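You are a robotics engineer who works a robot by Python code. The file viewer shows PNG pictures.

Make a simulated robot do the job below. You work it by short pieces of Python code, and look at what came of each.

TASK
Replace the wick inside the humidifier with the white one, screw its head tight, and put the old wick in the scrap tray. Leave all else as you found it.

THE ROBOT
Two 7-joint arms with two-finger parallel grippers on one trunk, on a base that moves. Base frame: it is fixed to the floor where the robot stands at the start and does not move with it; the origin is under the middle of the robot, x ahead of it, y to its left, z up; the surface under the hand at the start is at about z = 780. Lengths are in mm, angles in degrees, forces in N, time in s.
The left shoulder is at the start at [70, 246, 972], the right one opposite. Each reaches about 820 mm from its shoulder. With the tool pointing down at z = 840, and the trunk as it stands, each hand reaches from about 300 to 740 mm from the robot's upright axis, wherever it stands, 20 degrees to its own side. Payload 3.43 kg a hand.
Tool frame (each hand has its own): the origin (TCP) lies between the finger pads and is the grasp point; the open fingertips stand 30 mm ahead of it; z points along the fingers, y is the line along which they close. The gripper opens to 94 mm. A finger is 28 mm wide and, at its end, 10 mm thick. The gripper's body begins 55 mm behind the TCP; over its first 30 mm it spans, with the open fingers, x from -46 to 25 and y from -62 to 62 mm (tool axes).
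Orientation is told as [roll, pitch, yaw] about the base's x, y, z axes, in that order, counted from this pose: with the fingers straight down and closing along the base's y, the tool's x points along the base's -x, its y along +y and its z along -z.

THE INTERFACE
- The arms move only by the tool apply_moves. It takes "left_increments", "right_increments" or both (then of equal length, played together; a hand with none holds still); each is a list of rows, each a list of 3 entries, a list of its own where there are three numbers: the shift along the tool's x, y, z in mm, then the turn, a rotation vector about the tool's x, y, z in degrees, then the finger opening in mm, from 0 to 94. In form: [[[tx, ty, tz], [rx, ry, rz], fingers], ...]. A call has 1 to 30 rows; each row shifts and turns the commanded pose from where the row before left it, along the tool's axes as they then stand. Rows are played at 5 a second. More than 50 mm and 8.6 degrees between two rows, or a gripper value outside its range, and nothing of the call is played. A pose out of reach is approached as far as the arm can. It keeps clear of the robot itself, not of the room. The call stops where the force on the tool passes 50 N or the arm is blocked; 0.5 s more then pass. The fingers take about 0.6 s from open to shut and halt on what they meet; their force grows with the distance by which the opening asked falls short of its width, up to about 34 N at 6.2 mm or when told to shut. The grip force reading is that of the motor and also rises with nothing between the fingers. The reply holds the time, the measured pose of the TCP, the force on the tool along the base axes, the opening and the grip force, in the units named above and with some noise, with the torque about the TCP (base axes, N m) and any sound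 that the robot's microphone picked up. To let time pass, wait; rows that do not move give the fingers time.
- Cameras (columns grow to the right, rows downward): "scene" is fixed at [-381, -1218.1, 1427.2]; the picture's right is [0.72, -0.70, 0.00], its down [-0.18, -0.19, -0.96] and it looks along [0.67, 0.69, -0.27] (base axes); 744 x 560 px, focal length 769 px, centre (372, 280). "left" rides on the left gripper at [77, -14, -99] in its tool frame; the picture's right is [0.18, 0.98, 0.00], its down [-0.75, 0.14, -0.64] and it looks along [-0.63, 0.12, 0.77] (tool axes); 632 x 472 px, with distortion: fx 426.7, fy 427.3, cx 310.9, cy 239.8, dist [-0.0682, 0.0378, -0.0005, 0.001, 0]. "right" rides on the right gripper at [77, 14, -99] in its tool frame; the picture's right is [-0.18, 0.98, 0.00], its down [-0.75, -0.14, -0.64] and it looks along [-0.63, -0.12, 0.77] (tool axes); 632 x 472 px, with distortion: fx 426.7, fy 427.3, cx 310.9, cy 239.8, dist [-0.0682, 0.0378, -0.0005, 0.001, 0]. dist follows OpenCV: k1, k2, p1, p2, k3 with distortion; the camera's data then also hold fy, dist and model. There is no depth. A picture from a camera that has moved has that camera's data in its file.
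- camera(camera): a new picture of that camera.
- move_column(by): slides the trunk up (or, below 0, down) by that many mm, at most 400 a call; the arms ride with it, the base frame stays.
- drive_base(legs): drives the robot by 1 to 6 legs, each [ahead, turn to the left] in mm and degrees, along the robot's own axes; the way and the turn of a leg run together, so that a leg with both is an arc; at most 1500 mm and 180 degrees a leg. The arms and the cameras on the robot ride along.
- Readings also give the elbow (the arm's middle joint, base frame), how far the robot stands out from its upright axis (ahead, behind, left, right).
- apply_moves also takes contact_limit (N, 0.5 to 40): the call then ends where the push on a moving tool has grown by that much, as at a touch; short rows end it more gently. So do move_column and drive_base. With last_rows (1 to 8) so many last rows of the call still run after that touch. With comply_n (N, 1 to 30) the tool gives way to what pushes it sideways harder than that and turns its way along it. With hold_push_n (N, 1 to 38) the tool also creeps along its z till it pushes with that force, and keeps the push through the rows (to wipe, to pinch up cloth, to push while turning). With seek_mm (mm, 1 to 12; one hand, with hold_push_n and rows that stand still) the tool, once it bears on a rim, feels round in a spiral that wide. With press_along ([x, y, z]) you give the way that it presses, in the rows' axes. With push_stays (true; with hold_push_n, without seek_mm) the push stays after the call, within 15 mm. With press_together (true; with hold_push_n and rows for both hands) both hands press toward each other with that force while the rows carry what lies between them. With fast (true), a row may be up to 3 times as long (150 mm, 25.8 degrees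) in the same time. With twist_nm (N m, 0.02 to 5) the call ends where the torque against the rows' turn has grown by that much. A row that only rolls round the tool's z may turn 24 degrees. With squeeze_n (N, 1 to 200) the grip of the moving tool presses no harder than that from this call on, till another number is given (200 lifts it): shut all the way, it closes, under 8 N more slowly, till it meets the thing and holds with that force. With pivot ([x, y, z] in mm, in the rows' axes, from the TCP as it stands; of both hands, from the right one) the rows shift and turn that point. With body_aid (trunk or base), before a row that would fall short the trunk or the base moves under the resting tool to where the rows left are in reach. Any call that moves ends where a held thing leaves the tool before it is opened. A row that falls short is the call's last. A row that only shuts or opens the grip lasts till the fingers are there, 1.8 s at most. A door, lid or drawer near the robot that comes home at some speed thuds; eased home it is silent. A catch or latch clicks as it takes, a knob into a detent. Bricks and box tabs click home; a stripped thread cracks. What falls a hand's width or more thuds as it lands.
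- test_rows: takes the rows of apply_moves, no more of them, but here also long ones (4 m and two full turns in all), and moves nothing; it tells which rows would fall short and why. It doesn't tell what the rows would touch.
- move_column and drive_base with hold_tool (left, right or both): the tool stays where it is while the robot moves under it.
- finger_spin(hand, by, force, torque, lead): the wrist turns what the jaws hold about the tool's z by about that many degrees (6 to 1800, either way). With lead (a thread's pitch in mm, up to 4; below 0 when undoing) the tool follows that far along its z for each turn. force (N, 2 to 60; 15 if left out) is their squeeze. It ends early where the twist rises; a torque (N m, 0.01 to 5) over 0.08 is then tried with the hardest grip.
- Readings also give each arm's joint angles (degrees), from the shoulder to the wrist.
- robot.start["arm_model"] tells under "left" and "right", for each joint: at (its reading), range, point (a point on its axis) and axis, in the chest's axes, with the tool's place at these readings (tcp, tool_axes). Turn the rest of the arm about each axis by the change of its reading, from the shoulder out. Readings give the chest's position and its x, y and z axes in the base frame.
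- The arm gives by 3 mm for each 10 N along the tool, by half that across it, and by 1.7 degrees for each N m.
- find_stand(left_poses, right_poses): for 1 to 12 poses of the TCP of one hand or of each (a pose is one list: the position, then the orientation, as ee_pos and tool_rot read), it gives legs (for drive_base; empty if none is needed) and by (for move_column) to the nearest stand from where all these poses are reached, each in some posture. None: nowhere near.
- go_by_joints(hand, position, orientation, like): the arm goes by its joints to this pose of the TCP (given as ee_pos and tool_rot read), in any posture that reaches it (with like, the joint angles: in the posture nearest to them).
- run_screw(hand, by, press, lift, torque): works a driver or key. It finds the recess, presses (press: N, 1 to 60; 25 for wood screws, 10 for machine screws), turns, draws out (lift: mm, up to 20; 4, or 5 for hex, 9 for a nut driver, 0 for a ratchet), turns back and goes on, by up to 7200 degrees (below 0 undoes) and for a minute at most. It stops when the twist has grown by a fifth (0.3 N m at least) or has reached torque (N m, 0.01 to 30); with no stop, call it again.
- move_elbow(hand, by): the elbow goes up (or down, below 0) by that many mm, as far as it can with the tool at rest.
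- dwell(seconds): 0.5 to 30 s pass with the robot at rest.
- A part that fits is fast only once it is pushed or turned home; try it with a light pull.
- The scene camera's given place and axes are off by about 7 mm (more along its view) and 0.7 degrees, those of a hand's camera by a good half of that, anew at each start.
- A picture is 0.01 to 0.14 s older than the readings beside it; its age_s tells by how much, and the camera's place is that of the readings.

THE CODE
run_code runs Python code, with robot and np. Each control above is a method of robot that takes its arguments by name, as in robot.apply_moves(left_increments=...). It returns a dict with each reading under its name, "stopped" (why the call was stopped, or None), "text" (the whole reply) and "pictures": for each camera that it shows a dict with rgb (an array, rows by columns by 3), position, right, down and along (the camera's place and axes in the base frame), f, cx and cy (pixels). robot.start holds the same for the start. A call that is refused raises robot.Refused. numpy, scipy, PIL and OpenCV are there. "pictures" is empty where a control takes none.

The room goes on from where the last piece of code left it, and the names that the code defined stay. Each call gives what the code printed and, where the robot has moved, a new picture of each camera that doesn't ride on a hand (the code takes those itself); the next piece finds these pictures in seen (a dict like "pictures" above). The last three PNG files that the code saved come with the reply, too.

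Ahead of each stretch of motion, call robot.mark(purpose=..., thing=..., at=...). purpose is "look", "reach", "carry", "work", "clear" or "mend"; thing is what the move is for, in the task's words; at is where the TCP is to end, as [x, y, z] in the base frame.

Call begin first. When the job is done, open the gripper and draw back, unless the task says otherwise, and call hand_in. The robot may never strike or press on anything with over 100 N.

Request:
begin()

```text
The code runs in /workdir/runs/start0.
time_s: 0.0
left_ee_pos: [568.4, 19.8, 1026.9]
left_tool_rot: [0.0, 0.1, 0.0]
left_force: [-0.4, 1.2, -0.2]
left_torque: [0.04, -0.02, 0.03]
left_grip_width: 93.8
left_gripper_force: 0.1
left_joint angles: [138.3, -10.2, 32.3, 45.4, 23.9, -114.8, 68.0]
left_elbow: [274.2, 180.9, 1164.7]
right_ee_pos: [342.5, -309.5, 1112.1]
right_tool_rot: [0.0, -0.1, 0.1]
right_force: [0.1, -0.1, -0.3]
right_torque: [-0.05, -0.02, -0.05]
right_grip_width: 94.0
right_gripper_force: 0.1
right_joint angles: [169.6, 60.8, 54.8, 104.1, 25.3, -161.3, 114.2]
right_elbow: [114.2, -489.7, 1129.8]
trunk travel left (down, up): [-552.0, 288.0]
robot x, y, heading: [1.0, -3.5, 0.1]
stands out: [625.0, 272.0, 309.0, 564.0]
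chest position: [0.2, -0.0, 972.0]
chest axes: [[1.0, 0.0, -0.0001], [0.0, 1.0, 0.0002], [0.0001, -0.0002, 1.0]]
at 0 s; pictures: scene
```

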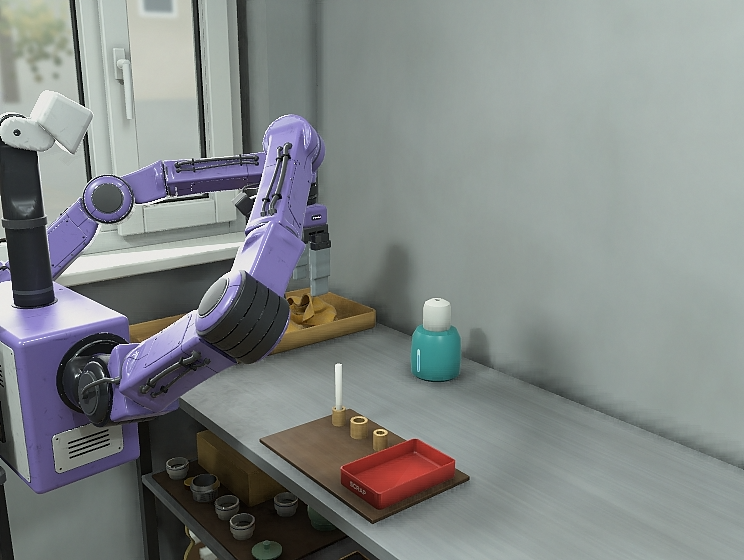

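```python
from PIL import Image
import cv2
print(robot.start.keys())
print(robot.start['arm_model'])
def snap(c, name=None, scale=1):
    r=robot.camera(camera=c)
    p=r['pictures'][c]
    if name:
        im=Image.fromarray(p['rgb'])
        if scale!=1: im=im.resize((int(im.width*scale),int(im.height*scale)),Image.LANCZOS)
        im.save(name)
    return p
S0=snap('scene');L0=snap('left','l.png',2);R0=snap('right','r.png',2)
Image.fromarray(S0['rgb']).crop((240,270,500,540)).resize((1300,1350),Image.LANCZOS).save('s.png')
for p in (S0,L0,R0): print({k:v for k,v in p.items() if k!='rgb'})
```

```text
dict_keys(['stopped', 'text', 'time_s', 'left_ee_pos', 'left_tool_rot', 'left_force', 'left_torque', 'left_grip_width', 'left_gripper_force', 'left_joint angles', 'left_elbow', 'right_ee_pos', 'right_tool_rot', 'right_force', 'right_torque', 'right_grip_width', 'right_gripper_force', 'right_joint angles', 'right_elbow', 'trunk travel left (down, up)', 'robot x, y, heading', 'stands out', 'chest position', 'chest axes', 'pictures', 'arm_model'])
{'left': {'at': [138.3, -10.21, 32.26, 45.41, 23.94, -114.82, 68.0], 'range': [[-66.0, 170.0], [-23.0, 147.0], [-147.0, 147.0], [2.0, 144.0], [-164.0, 164.0], [-164.0, 164.0], [-172.0, 172.0]], 'point': [[69.9, 177.2, 0.0], [69.9, 246.4, 0.0], [126.7, 231.1, 63.9], [276.3, 179.6, 194.0], [370.8, 133.4, 229.7], [567.4, 20.0, 244.5], [567.4, 20.0, 189.5]], 'axis': [[0.0, -1.0, 0.0002], [-0.7467, 0.0001, 0.6651], [-0.6546, 0.1772, -0.7349], [0.4983, 0.8322, -0.2432], [-0.8644, 0.4986, -0.0651], [-0.8031, -0.3239, 0.5], [-0.0004, 0.0004, 1.0]], 'slides': [False, False, False, False, False, False, False], 'tcp': [567.4, 19.9, 54.5], 'tool_axes': [[-1.0, 0.0003, -0.0004], [0.0003, 1.0, -0.0004], [0.0004, -0.0004, -1.0]]}, 'right': {'at':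 [169.6, 60.81, 54.77, 104.14, 25.28, -161.3, 114.24], 'range': [[-66.0, 170.0], [-23.0, 147.0], [-147.0, 147.0], [2.0, 144.0], [-164.0, 164.0], [-164.0, 164.0], [-172.0, 172.0]], 'point': [[69.9, -176.9, 0.1], [69.9, -246.1, 0.1], [77.5, -321.9, 41.8], [116.0, -487.1, 156.8], [193.5, -445.1, 224.3], [342.1, -308.7, 329.4], [342.3, -308.7, 274.4]], 'axis': [[0.0, -1.0, 0.0002], [0.9836, 0.0, -0.1804], [0.088, -0.8729, 0.4798], [-0.7125, 0.2815, 0.6427], [0.6535, 0.5997, 0.4619], [0.7903, 0.3566, -0.4982], [0.0021, 0.0008, -1.0]], 'slides': [False, False, False, False, False, False, False], 'tcp': [342.5, -308.6, 139.4], 'tool_axes': [[-1.0, -0.0008, -0.0021], [-0.0008, 1.0, 0.0008], [0.0021, 0.0008, -1.0]]}}
{'position': array([ -381. , -1218.1,  1427.2]), 'right': array([ 0.7183, -0.6957,  0.    ]), 'down': array([-0.1849, -0.1909, -0.9641]), 'along': array([ 0.6707,  0.6925, -0.2657]), 'f': 769.3, 'cx': 372.0, 'cy': 280.0, 'age_s': 0.101}
{'position': array([ 489.1,    4.9, 1127. ]), 'right': array([-1.853e-01,  9.827e-01, -8.000e-04]), 'down': array([0.7536, 0.1426, 0.6418]), 'along': array([ 0.6307,  0.1183, -0.7669]), 'f': 426.7, 'cx': 310.9, 'cy': 239.8, 'fy': 427.3, 'dist': array([-0.0682,  0.0378, -0.0005,  0.001 ,  0.    ]), 'model': 'radial', 'age_s': 0.077}
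{'position': array([ 266.4, -294.2, 1212.1]), 'right': array([0.1816, 0.9834, 0.0026]), 'down': array([ 0.7522, -0.1407,  0.6436]), 'along': array([ 0.6333, -0.1149, -0.7653]), 'f': 426.7, 'cx': 310.9, 'cy': 239.8, 'fy': 427.3, 'dist': array([-0.0682,  0.0378, -0.0005,  0.001 ,  0.    ]), 'model': 'radial', 'age_s': 0.09}
at 0 s; pictures: l.png, r.png, s.png
```

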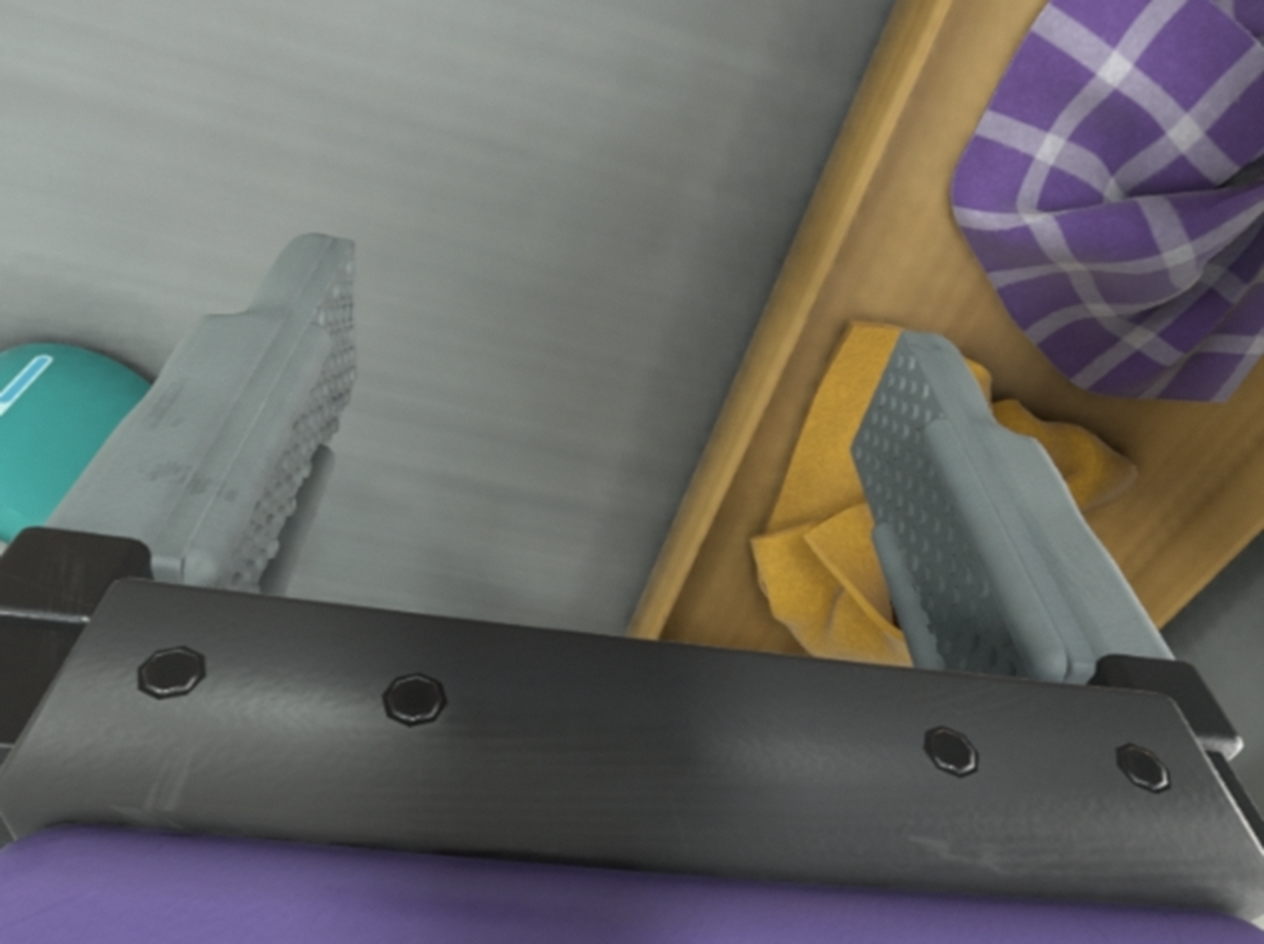

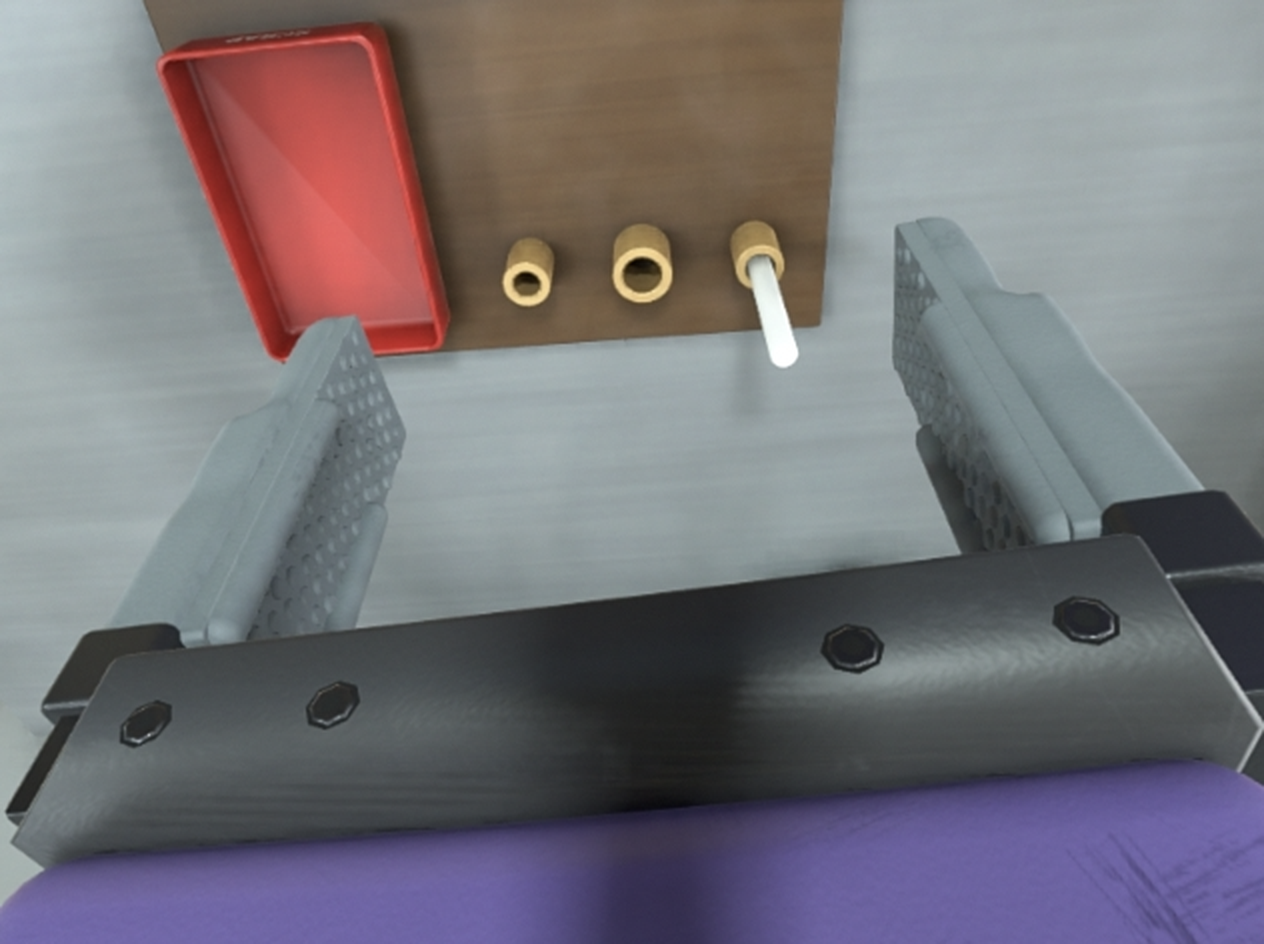

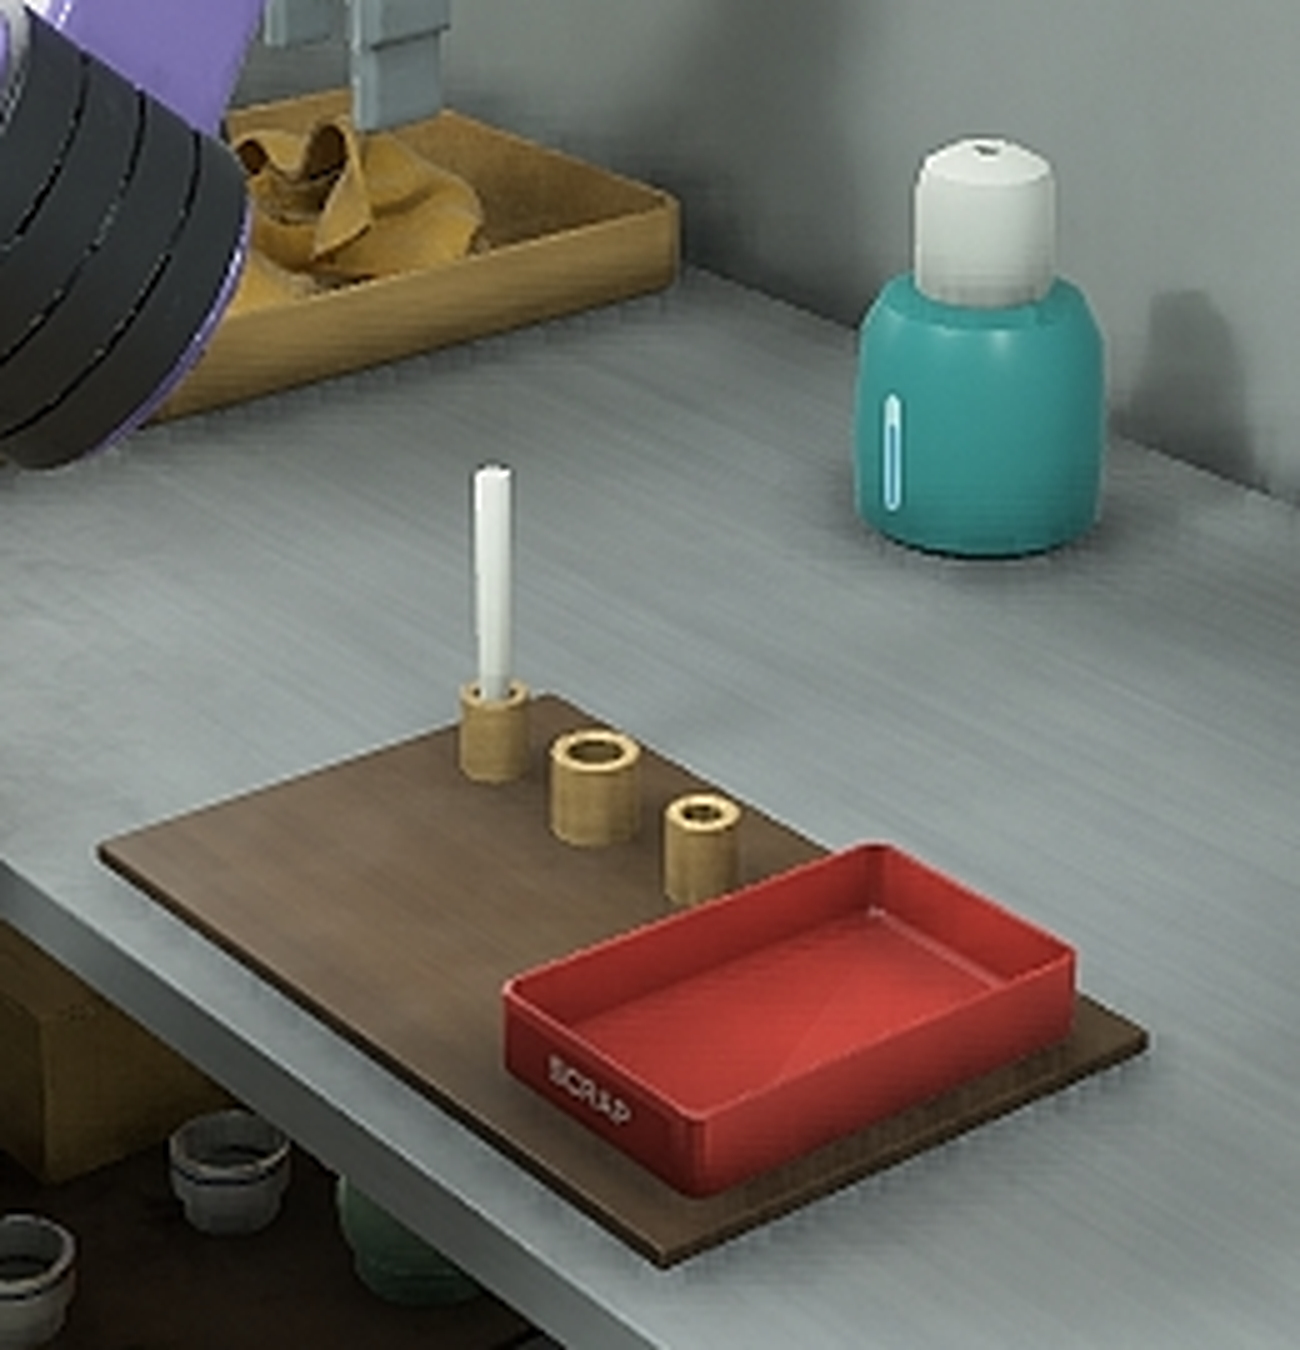

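```python
from scipy.spatial.transform import Rotation as Rot
def ray(p,u,v):
    if 'dist' in p:
        K=np.array([[p['f'],0,p['cx']],[0,p['fy'],p['cy']],[0,0,1]])
        x,y=cv2.undistortPoints(np.array([[[u,v]]],float),K,np.array(p['dist']))[0,0]
    else:
        x=(u-p['cx'])/p['f'];y=(v-p['cy'])/p['f']
    d=np.array(p['along'])+x*np.array(p['right'])+y*np.array(p['down'])
    return np.array(p['position'],float),d/np.linalg.norm(d)
def atz(p,u,v,z):
    o,d=ray(p,u,v);return o+d*(z-o[2])/d[2]
def tri(*obs):
    A=np.zeros((3,3));b=np.zeros(3)
    rs=[ray(*o) for o in obs]
    for o,d in rs:
        M=np.eye(3)-np.outer(d,d);A+=M;b+=M@o
    X=np.linalg.solve(A,b)
    return X.round(1),[round(float(np.linalg.norm(np.cross(X-o,d))),1) for o,d in rs]
def proj(p,X):
    X=np.atleast_2d(np.array(X,float))-p['position']
    c=np.stack([X@p['right'],X@p['down'],X@p['along']],1)
    if 'dist' in p:
        K=np.array([[p['f'],0,p['cx']],[0,p['fy'],p['cy']],[0,0,1]])
        return cv2.projectPoints(c,np.zeros(3),np.zeros(3),K,np.array(p['dist']))[0][:,0]
    return np.stack([p['cx']+p['f']*c[:,0]/c[:,2],p['cy']+p['f']*c[:,1]/c[:,2]],1)
s=lambda u,v:(S0,240+u/5-.5,270+v/5-.5)
r=lambda u,v:(R0,u/2-.5,v/2-.5)
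print('wick top',tri(s(493,470),r(785,354)))
print('cupA top',tri(s(494,692),r(760,267)))
print('cupB top',tri(s(596,750),r(643,275)))
print('cupC top',tri(s(703,812),r(526,284)))
print('board corner',tri(s(550,693),r(821,324)))
print('tray corners',tri(s(878,845),r(446,347)),tri(s(507,987),r(378,27)),tri(s(693,1120),r(160,62)),tri(s(1075,955),r(275,360)))
print('hum bottom front',atz(*s(980,557),780))
for z in (900,910,920,930):print('top',atz(*s(987,150),z))
print('table edge',atz(*s(0,858),780),atz(*s(660,1345),780))
print('wall',atz(*s(690,268),780),atz(*s(1300,512),780))
print(atz(L0,25,172,780),atz(L0,75,189,780))
```

```text
wick top (array([ 456.2, -264. ,  923.5]), [3.0, 3.0])
cupA top (array([ 458.6, -262.7,  838.4]), [1.2, 1.2])
cupB top (array([ 455. , -318.8,  835.6]), [2.2, 2.2])
cupC top (array([ 450.5, -376.1,  833.7]), [2.5, 2.5])
board corner (array([ 513.6, -230.9,  809.1]), [2.1, 2.1])
tray corners (array([ 480.9, -427.7,  828.8]), [3.4, 3.4]) (array([ 329.5, -409.4,  828. ]), [4.2, 4.2]) (array([ 321.5, -504.3,  826.8]), [1.0, 1.0]) (array([ 471.8, -520.9,  827.8]), [3.5, 3.5])
hum bottom front [ 783.74523256 -211.30067764  780.        ]
top [939.30110773 -75.21837718 900.        ]
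top [914.25746001 -96.89670841 910.        ]
top [ 889.21381229 -118.57503965  920.        ]
top [ 864.17016457 -140.25337089  930.        ]
table edge [ 322.49245953 -149.08777272  780.        ] [ 286.44659454 -527.93015442  780.        ]
wall [966.13137708 152.01674456 780.        ] [ 923.45654029 -276.03908445  780.        ]
[ 742.43523543 -226.76582129  780.        ] [ 753.8209985  -181.47537753  780.        ]
at 0 s; pictures: none, as the robot has not moved
```

```python
def avg(c,n=6):
    ps=[snap(c) for _ in range(n)]
    p=dict(ps[-1]);p['rgb']=np.mean([q['rgb'].astype(float) for q in ps],0).round().astype(np.uint8)
    for k in ('position','right','down','along'): p[k]=np.mean([q[k] for q in ps],0)
    return p
from PIL import ImageDraw
def crop(p,box,sc,name,pts=None,lines=None):
    im=Image.fromarray(p['rgb']).crop(box).resize((int((box[2]-box[0])*sc),int((box[3]-box[1])*sc)),Image.BICUBIC)
    d=ImageDraw.Draw(im)
    f=lambda uv:((uv[0]+.5-box[0])*sc,(uv[1]+.5-box[1])*sc)
    if pts is not None:
        for uv in proj(p,pts):
            x,y=f(uv);d.ellipse((x-3,y-3,x+3,y+3),outline=(255,0,0))
    if lines is not None:
        for L in lines:
            d.line([f(uv) for uv in proj(p,L)],fill=(255,0,0),width=1)
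    im.save(name)
S0=avg('scene');R0=avg('right');L0=avg('left')
T=np.array([342.5,-309.5,1112.1])
pts=[T+[dx,dy,-30] for dx in(-14,14) for dy in (-57,-47,47,57)]
crop(S0,(270,200,370,310),10,'a.png',pts)
crop(S0,(390,285,480,395),10,'b.png')
crop(S0,(0,280,400,560),3,'c.png')
print(robot.find_stand(right_poses=[[790,-214,920,0,0,0],[790,-214,1050,0,0,0]]))
```

```text
{'stopped': None, 'text': 'legs: [[0.0, -90.0], [75.0, 0.0], [0.0, 150.0]]\nby: 200.0', 'legs': [[0.0, -90.0], [75.0, 0.0], [0.0, 150.0]], 'by': 200.0, 'pictures': {}}
at 0 s; pictures: scene, a.png, b.png, c.png
```

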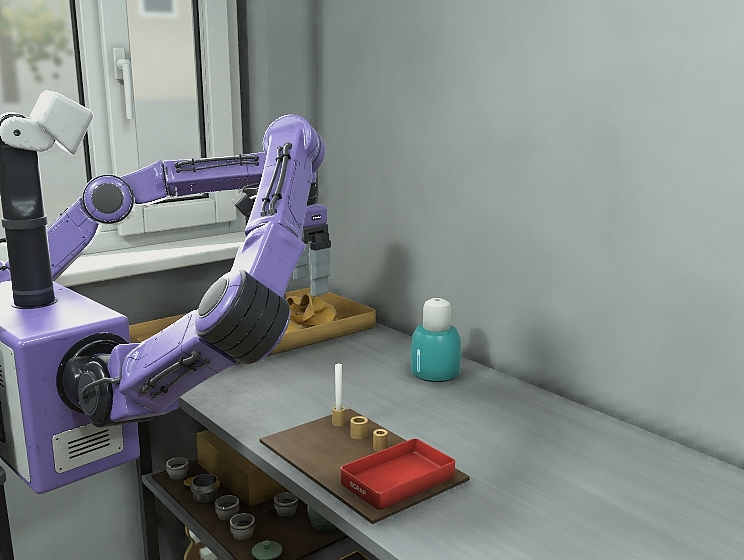

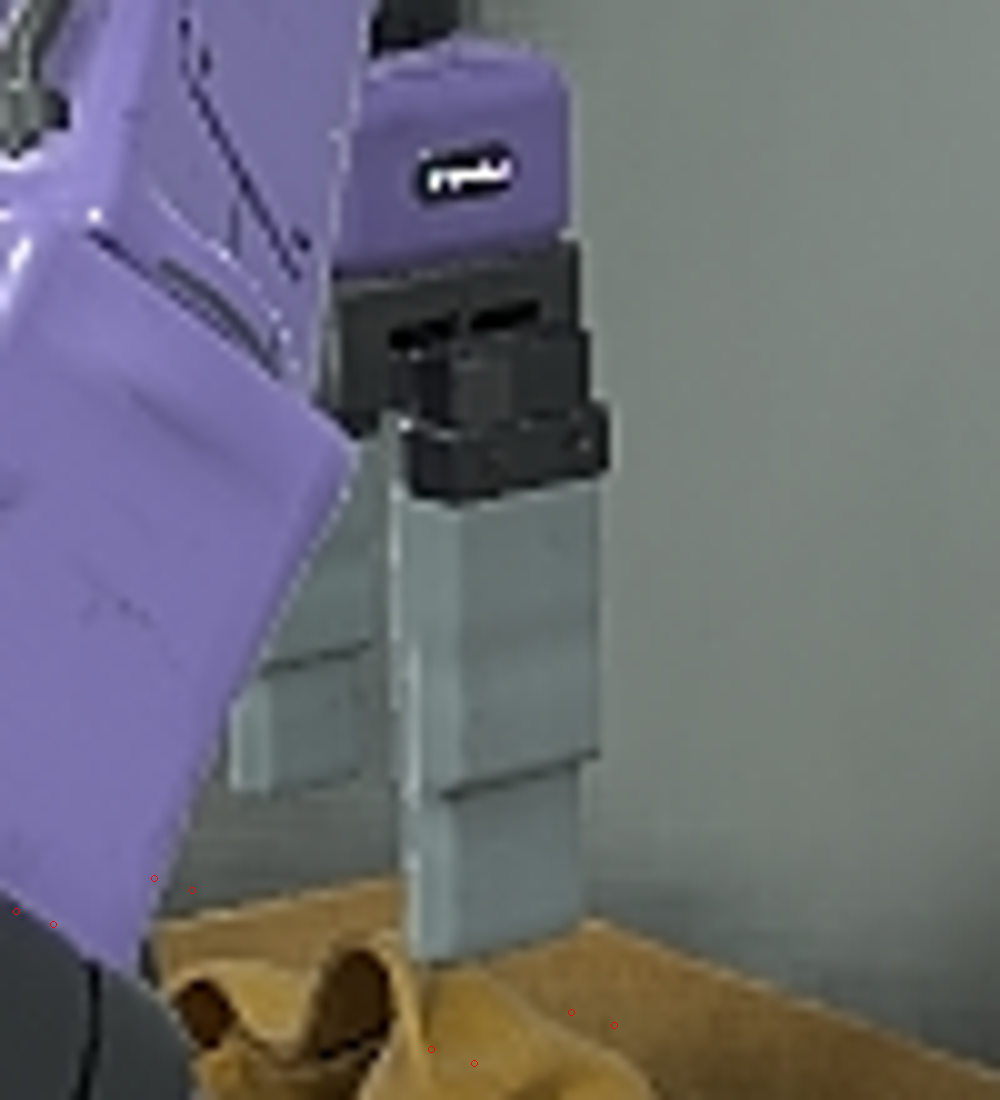

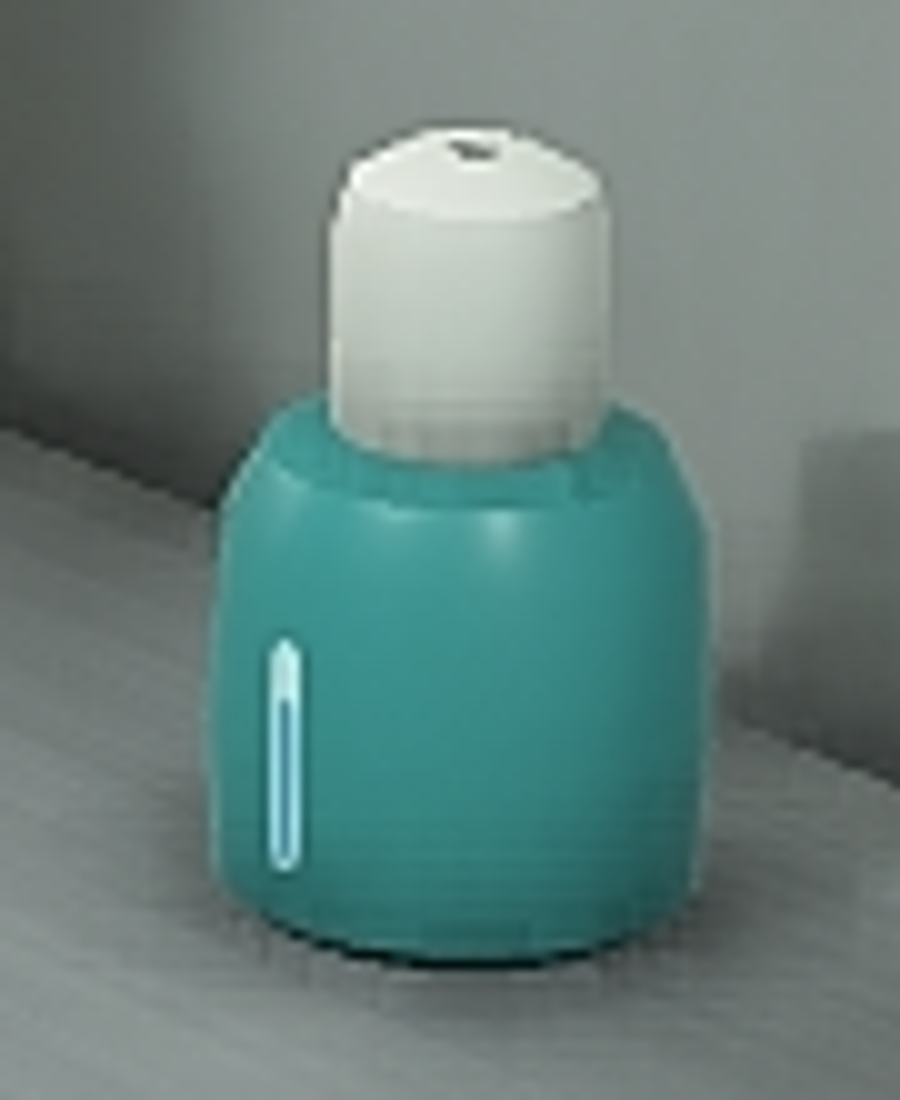

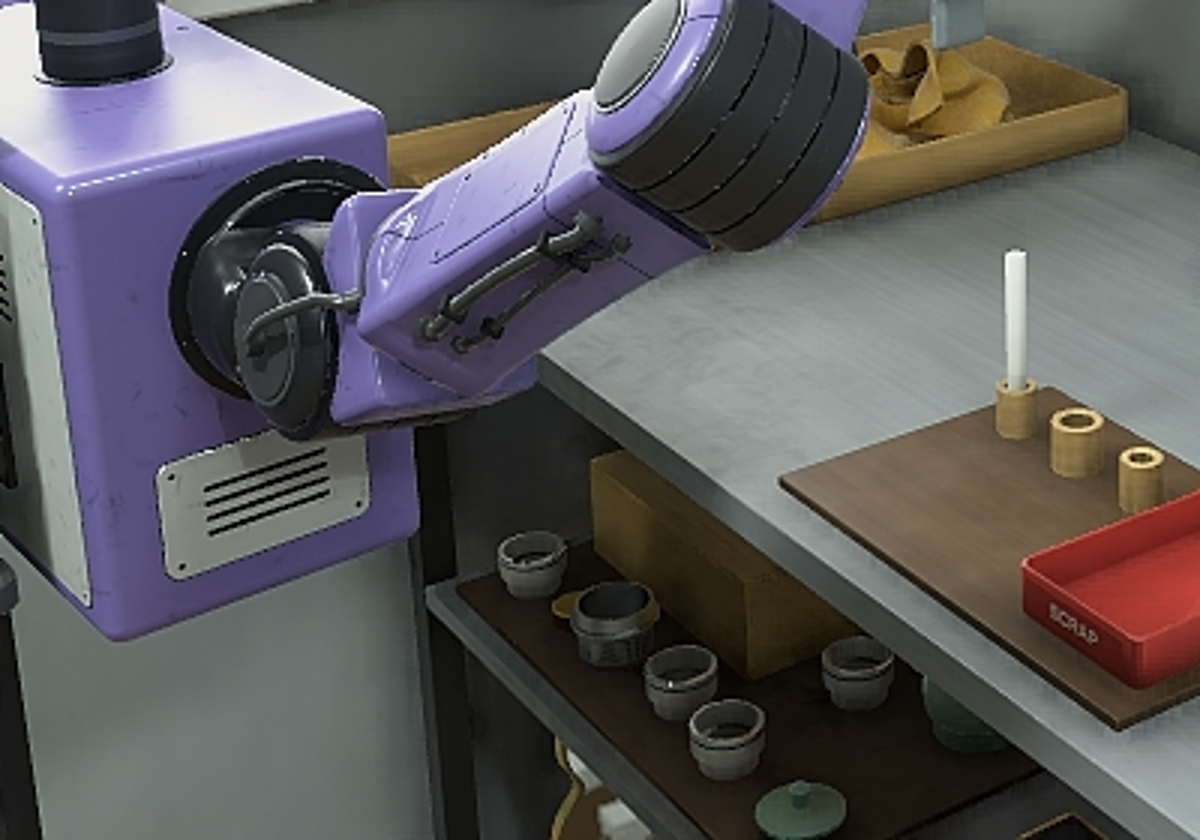

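```python
from scipy.optimize import least_squares
def adj(p,x):
    q=dict(p);M=np.stack([p['right'],p['down'],p['along']],1)
    q['position']=p['position']+M@x[:3]
    M2=M@Rot.from_rotvec(np.radians(x[3:6])).as_matrix()
    q['right'],q['down'],q['along']=M2.T
    return q
TL=np.array([568.4,19.8,1026.9])
print(proj(S0,[TL+[dx,dy,-30] for dx in(-14,14) for dy in (-57,-47)]))
a=lambda u,v:np.array([270+u/10-.5,200+v/10-.5])
known=[(T+[-14,-57,-30],a(448,966)),(T+[14,-57,-30],a(585,930)),(T+[-14,-47,-30],a(408,955)),(TL+[-14,-57,-30],a(268,797)),(TL+[-14,-47,-30],a(233,788))]
sh=[((493,470),(785,354)),((494,692),(760,267)),((596,750),(643,275)),((703,812),(526,284)),((550,693),(821,324)),((878,845),(443,345)),((507,987),(378,27)),((693,1120),(162,62)),((1075,955),(277,358))]
def res(x):
    S=adj(S0,x[:6]);R=adj(R0,x[6:12]);P=x[12:].reshape(-1,3)
    o=[x[:3]/[4,4,7],x[3:6]/.45,x[6:9]/2.5,x[9:12]/.27]
    for X,uv in known:o.append((proj(S,X)[0]-uv)/.7)
    for X,(a_,b_) in zip(P,sh):
        o.append((proj(S,X)[0]-s(*a_)[1:])/.6);o.append((proj(R,X)[0]-r(*b_)[1:])/1)
    o.append([(P[4,2]-786)/5]);o.append((P[5:,2]-P[5:,2].mean())/.5);o.append([(P[1,2]-P[3,2])/.5])
    return np.concatenate(o)
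P0=np.array([tri(s(*a_),r(*b_))[0] for a_,b_ in sh])
f=least_squares(res,np.r_[np.zeros(12),P0.ravel()])
np.set_printoptions(precision=2,suppress=True,linewidth=150)
print(f.x[:12],f.cost);print(f.x[12:].reshape(-1,3))
xS=f.x[:6];xR=f.x[6:12]
S1=adj(S0,xS);R1=adj(R0,xR)
b=lambda u,v:(S1,390+u/10-.5,285+v/10-.5)
s1=lambda u,v:(S1,)+s(u,v)[1:]
for z in (780,785):
  print('hum front',atz(*b(460,968),z),'edge',atz(*s1(0,858),z),atz(*s1(660,1345),z),'wall',atz(*s1(690,268),z),atz(*s1(1300,512),z))
```

```text
[[298.17455732 288.12128505]
 [295.08417585 287.14782239]
 [308.85652398 285.50109317]
 [305.75608909 284.55060963]]
[ 1.16  2.93 -2.93 -0.56  0.14  0.06 -0.92  0.42  1.65  0.03  0.06 -0.18] 14.702513497051424
[[ 466.38 -261.77  903.39]
 [ 468.26 -260.84  816.14]
 [ 462.78 -319.74  815.83]
 [ 456.75 -379.16  816.07]
 [ 525.45 -227.26  785.51]
 [ 485.92 -433.05  812.27]
 [ 331.15 -414.26  812.14]
 [ 323.35 -510.62  812.2 ]
 [ 476.82 -526.4   812.19]]
hum front [ 748.34 -249.45  780.  ] edge [ 303.73 -181.81  780.  ] [ 270.32 -549.44  780.  ] wall [921.05  97.83 780.  ] [ 884.77 -312.26  780.  ]
hum front [ 739.57 -256.99  785.  ] edge [ 298.41 -189.87  785.  ] [ 265.26 -554.65  785.  ] wall [910.95  87.61 785.  ] [ 874.95 -319.3   785.  ]
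at 0 s; pictures: none, as the robot has not moved
```

```python
def circ(c,rad,z,n=60):
    t=np.linspace(0,2*np.pi,n);return np.stack([c[0]+rad*np.cos(t),c[1]+rad*np.sin(t),np.full(n,z)],1)
def rz(p,u,v,c):
    o,d=ray(p,u,v);t=((np.array(c[:2])-o[:2])@d[:2])/(d[:2]@d[:2]);X=o+t*d
    n=np.array([d[1],-d[0]])/np.linalg.norm(d[:2])
    return round(float((X[:2]-c[:2])@n),1),round(float(X[2]),1)
H=np.array([783,-219.])
for n,uv in dict(hole=(475,148),hl=(333,220),hr=(610,205),hbl=(332,415),hbr=(608,420),shl=(255,440),shr=(672,450),l1=(220,520),r1=(708,530),l2=(212,720),r2=(712,720),l3=(217,870),r3=(700,880)).items():
    print(n,rz(*b(*uv),H))
ls=[circ(H,46,780),circ(H,52,790),circ(H,53,825),circ(H,51,866),circ(H,44,884),circ(H,29,890),circ(H,29,936)]
crop(S1,(390,285,480,395),10,'b.png',lines=ls)
crop(L0,(0,140,160,320),6,'a.png',lines=ls)
```

```text
hole (-0.5, 944.9)
hl (-29.8, 928.5)
hr (27.8, 933.4)
hbl (-29.2, 885.3)
hbr (28.7, 885.9)
shl (-45.3, 879.4)
shr (42.3, 879.9)
l1 (-52.5, 861.4)
r1 (50.4, 862.4)
l2 (-53.5, 816.0)
r2 (52.5, 819.7)
l3 (-52.0, 781.6)
r3 (51.1, 783.0)
at 0 s; pictures: b.png, a.png
```

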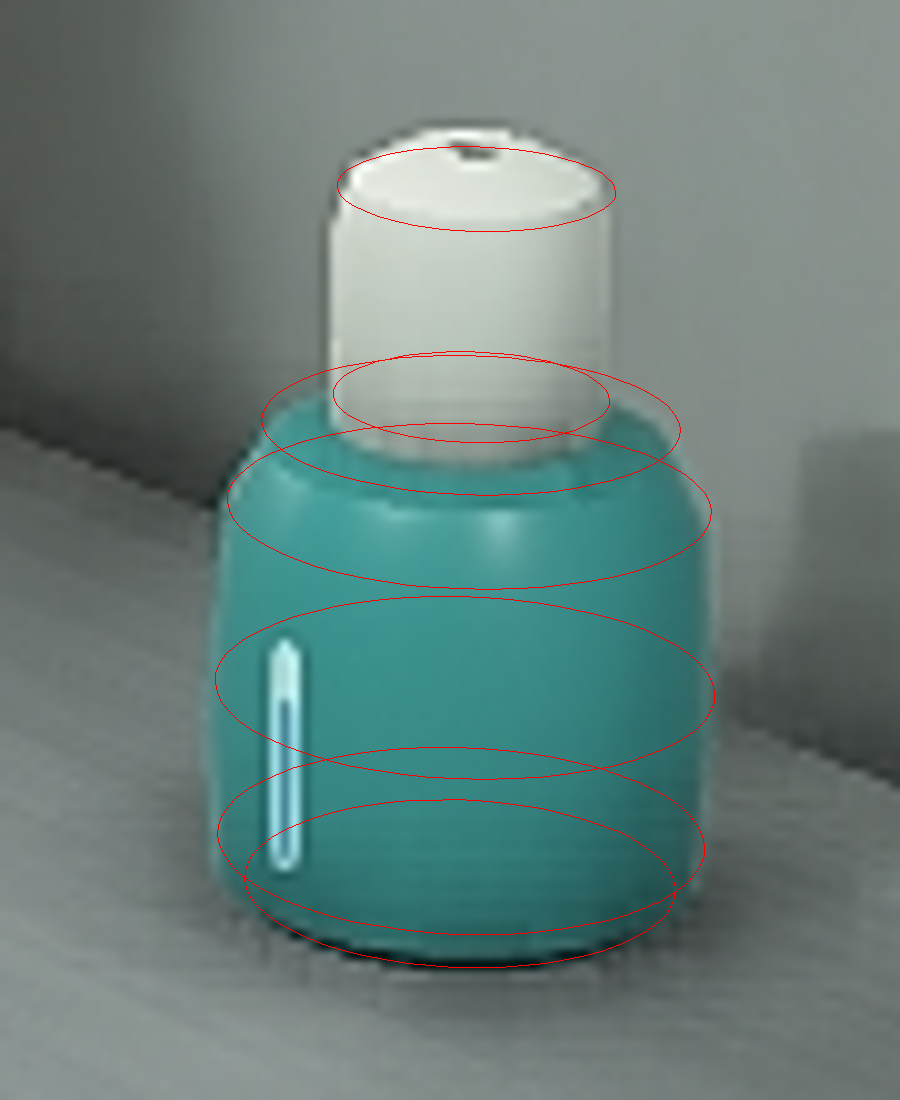

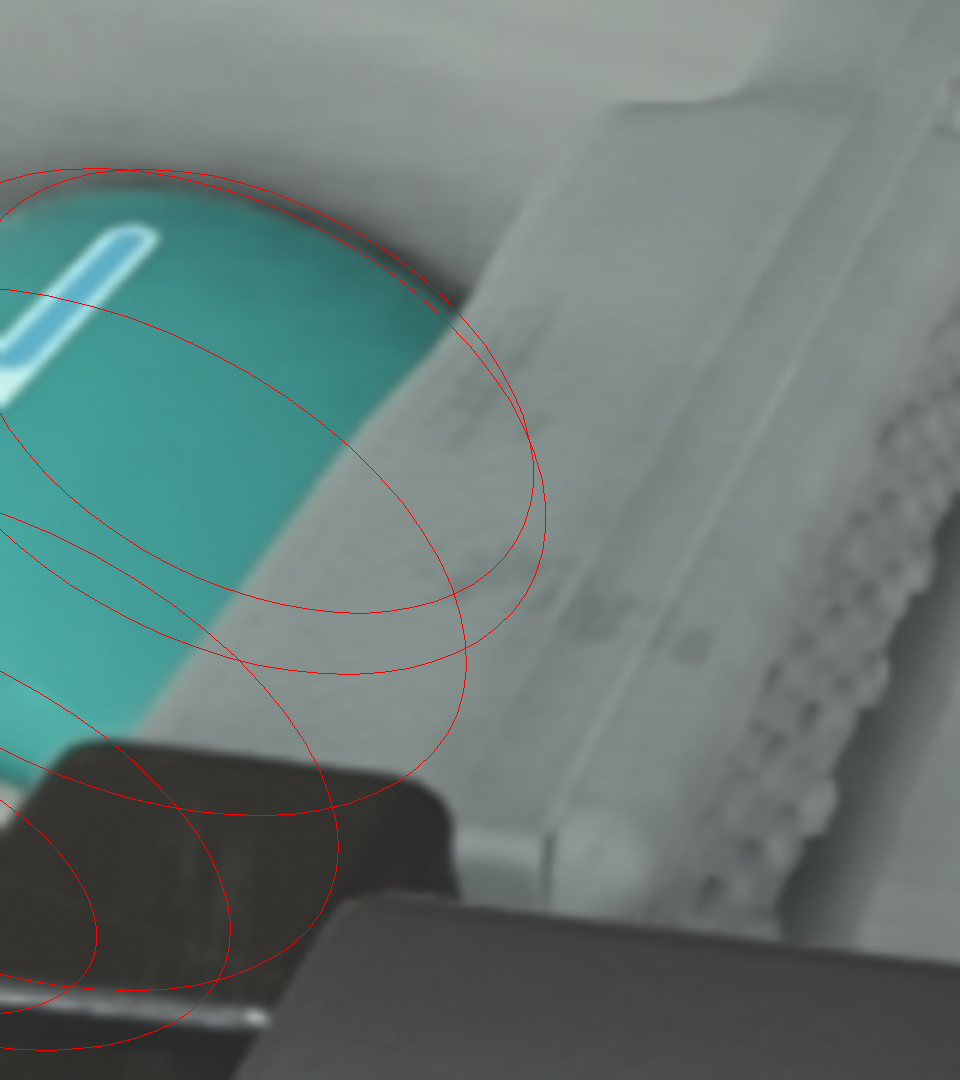

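```python
w0=np.array([921,98.]);w1=np.array([885,-312.]);wd=(w0-w1)/np.linalg.norm(w0-w1);wn=np.array([wd[1],-wd[0]])
print('wall normal',wn,np.degrees(np.arctan2(wn[1],wn[0])))
for u in (320,268,245):
    o,d=ray(S1,u,60);t=((w0-o[:2])@wn)/(d[:2]@wn);print(u,o+t*d)
print('tray far side',atz(L0,578,312,815),atz(L0,631,266,815))
for z in (850,900,950):print('sill',atz(S1,55,278,z),atz(S1,240,247,z))
crop(S0,(0,0,400,400),3,'c.png')
Hx,Hy=786,-216
for name,kw in dict(
 a=dict(right_poses=[[Hx,Hy,920,0,0,0]]),
 b=dict(right_poses=[[Hx,Hy,920,0,0,0],[Hx,Hy,1050,0,0,0],[466,-261,880,0,0,0],[400,-470,830,0,0,0]]),
 c=dict(left_poses=[[Hx,Hy,920,0,0,0],[Hx,Hy,1050,0,0,0]]),
 d=dict(left_poses=[[Hx,Hy,920,0,0,0],[Hx,Hy,1050,0,0,0],[466,-261,880,0,0,0],[400,-470,830,0,0,0]]),
 e=dict(left_poses=[[Hx,Hy,920,0,0,0]],right_poses=[[Hx,Hy,920,0,0,0]]),
 ).items():
    try: print(name,robot.find_stand(**kw)['text'])
    except Exception as e: print(name,e)
```

```text
wall normal [ 1.   -0.09] -5.0179796386345625
320 [ 941.17  327.68 1424.75]
268 [ 962.91  575.34 1424.77]
245 [ 973.9   700.5  1424.78]
tray far side [794.5  371.44 815.  ] [719.06 384.06 815.  ]
sill [410.53 840.15 850.  ] [984.41 787.86 850.  ]
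sill [341.58 660.92 900.  ] [865.57 613.18 900.  ]
sill [272.62 481.69 950.  ] [746.72 438.5  950.  ]
a legs: [[0.0, -90.0], [75.0, 0.0], [0.0, 150.0]]
by: 100.0
b legs: [[0.0, -90.0], [75.0, 0.0], [0.0, 150.0]]
by: 200.0
c legs: [[0.0, -90.0], [225.0, 0.0], [0.0, 30.0]]
by: 200.0
d legs: [[0.0, -90.0], [225.0, 0.0], [0.0, 30.0]]
by: 200.0
e legs: None
by: None
at 0 s; pictures: scene, c.png
```

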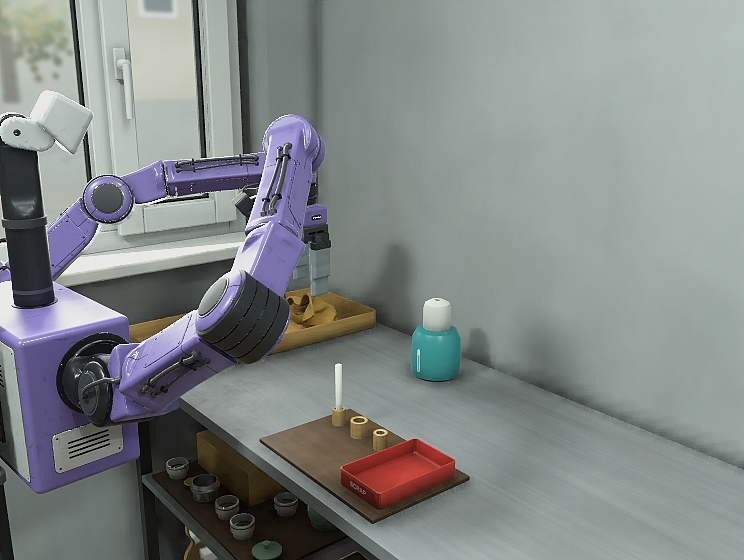

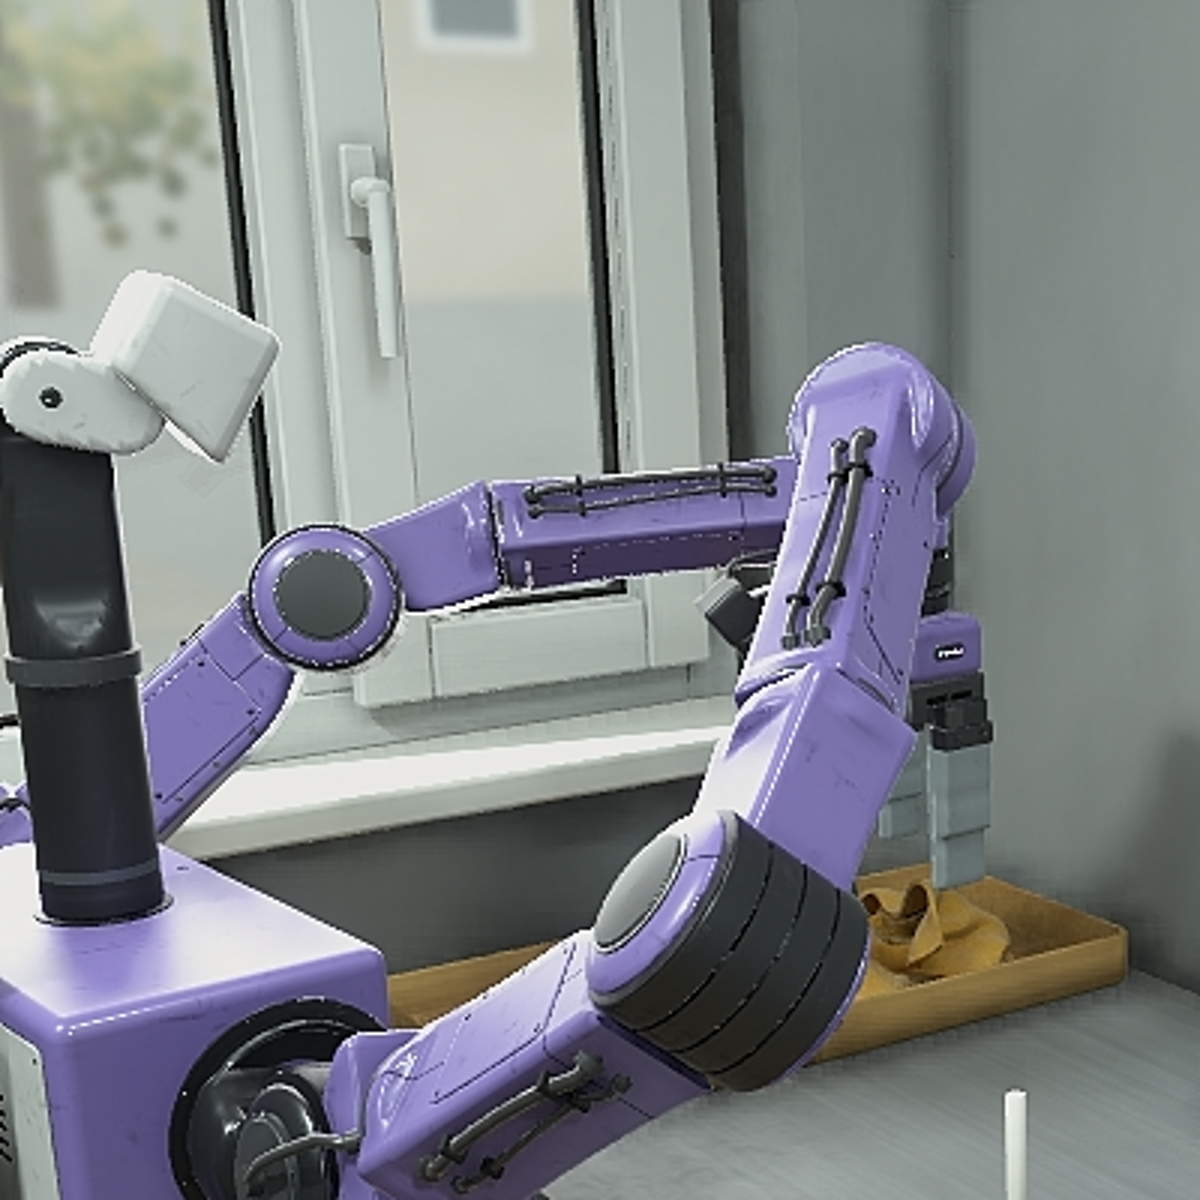

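```python
for P in ([740,-100],[700,-200],[760,0],[780,-60],[740,-200],[680,-100],[660,-60],[770,-216]):
    print(P,robot.find_stand(left_poses=[P+[920,0,0,0],P+[1040,0,0,0]])['text'].replace('\n',' '))
RD=np.diag([-1.,1,-1])
def Rm(rpy): return Rot.from_euler('xyz',rpy,degrees=True).as_matrix()@RD
def row(p0,R0_,p1,R1_,g):
    return [(R0_.T@(np.array(p1,float)-p0)).tolist(),np.degrees(Rot.from_matrix(R0_.T@R1_).as_rotvec()).tolist(),float(g)]
def emu(hd,up,poses):
    Z=Rot.from_euler('z',-hd,degrees=True).as_matrix()
    p=TL.copy();R_=Rm([0,0,0]);rows=[]
    for P,o in poses:
        p1=Z@np.array(P,float)-[0,0,up];R2=Z@Rm(o);rows.append(row(p,R_,p1,R2,94));p,R_=p1,R2
    return robot.test_rows(left_increments=rows)['text']
poses=[(TL,[0,0,0]),([786,-216,1030],[0,0,0]),([786,-216,920],[0,0,-90]),([786,-216,920],[0,0,0]),([786,-216,920],[0,0,90]),([786,-216,1060],[0,0,90]),([466,-261,1000],[0,0,-40]),([466,-261,880],[0,0,-40]),([400,-470,850],[0,0,-40])]
for hd in (-60,-70):print(hd,emu(hd,170,poses))
```

```text
[740, -100] legs: [[0.0, -90.0], [75.0, 0.0], [0.0, 30.0]] by: 200.0
[700, -200] legs: [[0.0, -90.0], [75.0, 0.0], [0.0, 30.0]] by: 200.0
[760, 0] legs: [[0.0, 63.4], [167.7, 0.0], [0.0, -123.4]] by: 200.0
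[780, -60] legs: [[0.0, -90.0], [75.0, 0.0], [0.0, 30.0]] by: 200.0
[740, -200] legs: [[0.0, -90.0], [225.0, 0.0], [0.0, 30.0]] by: 200.0
[680, -100] legs: [[0.0, -60.0]] by: 100.0
[660, -60] legs: [[0.0, -60.0]] by: 0.0
[770, -216] legs: [[0.0, -90.0], [225.0, 0.0], [0.0, 30.0]] by: 200.0
-60 every row is in reach
-70 every row is in reach
at 0 s; pictures: scene
```

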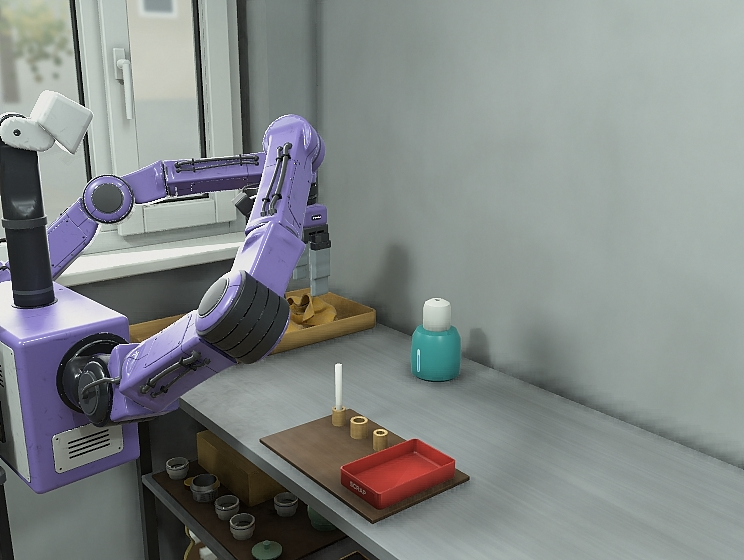

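```python
ST={}
def show(r,h='left'):
    ST.update({k:v for k,v in r.items() if k!='pictures'})
    print('stopped:',r['stopped'],'| t',r.get('time_s'),'pos',r[h+'_ee_pos'],'rot',r[h+'_tool_rot'],'F',r[h+'_force'],'T',r[h+'_torque'],'w',r[h+'_grip_width'],r[h+'_gripper_force'],'q',r[h+'_joint angles'])
    for l in r['text'].split('\n'):
        if not l.startswith(('left_','right_','time_s','trunk travel','robot x','stands out','chest ')): print('  ',l)
    return r
robot.mark(purpose='reach',thing='humidifier head',at=[786,-216,925])
r_=show(robot.move_column(by=170,hold_tool='left'))
r_=show(robot.drive_base(legs=[[0,-68]],hold_tool='left'))
print(r_['text'])
L1=avg('left');crop(L1,(0,0,632,472),2,'l.png')
```

```text
stopped: None | t 3.1 pos [567.6, 19.8, 1025.5] rot [0.0, 0.1, 0.0] F [0.6, 0.0, 0.3] T [-0.01, 0.0, 0.0] w 93.8 0.1 q [133.8, -10.0, 27.6, 67.7, 8.4, -79.7, 54.6]
stopped: None | t 13.3 pos [568.0, 20.1, 1026.0] rot [-0.2, 0.0, -0.2] F [-0.9, 0.5, 0.0] T [0.01, 0.0, 0.02] w 93.8 0.1 q [169.7, 0.7, -69.1, 129.6, 27.5, -54.6, 4.4]
time_s: 13.3
left_ee_pos: [568.0, 20.1, 1026.0]
left_tool_rot: [-0.2, 0.0, -0.2]
left_force: [-0.9, 0.5, 0.0]
left_torque: [0.01, 0.0, 0.02]
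left_grip_width: 93.8
left_gripper_force: 0.1
left_joint angles: [169.7, 0.7, -69.1, 129.6, 27.5, -54.6, 4.4]
left_elbow: [306.2, -20.2, 1425.6]
right_ee_pos: [-157.9, -432.9, 1281.2]
right_tool_rot: [0.0, -0.1, -67.7]
right_force: [-0.6, -0.5, -0.2]
right_torque: [0.02, -0.05, 0.01]
right_grip_width: 94.0
right_gripper_force: 0.0
right_joint angles: [168.5, 61.1, 56.1, 104.1, 26.1, -162.5, 115.7]
right_elbow: [-411.5, -294.1, 1296.3]
trunk travel left (down, up): [-722.0, 118.0]
robot x, y, heading: [3.2, 1.8, -68.0]
stands out: [401.0, 272.0, 590.0, 564.0]
chest position: [-1.4, 1.2, 1141.6]
chest axes: [[0.3754, -0.9268, 0.0], [0.9268, 0.3754, -0.0002], [0.0002, 0.0001, 1.0]]
at 13 s; pictures: scene, l.png
```

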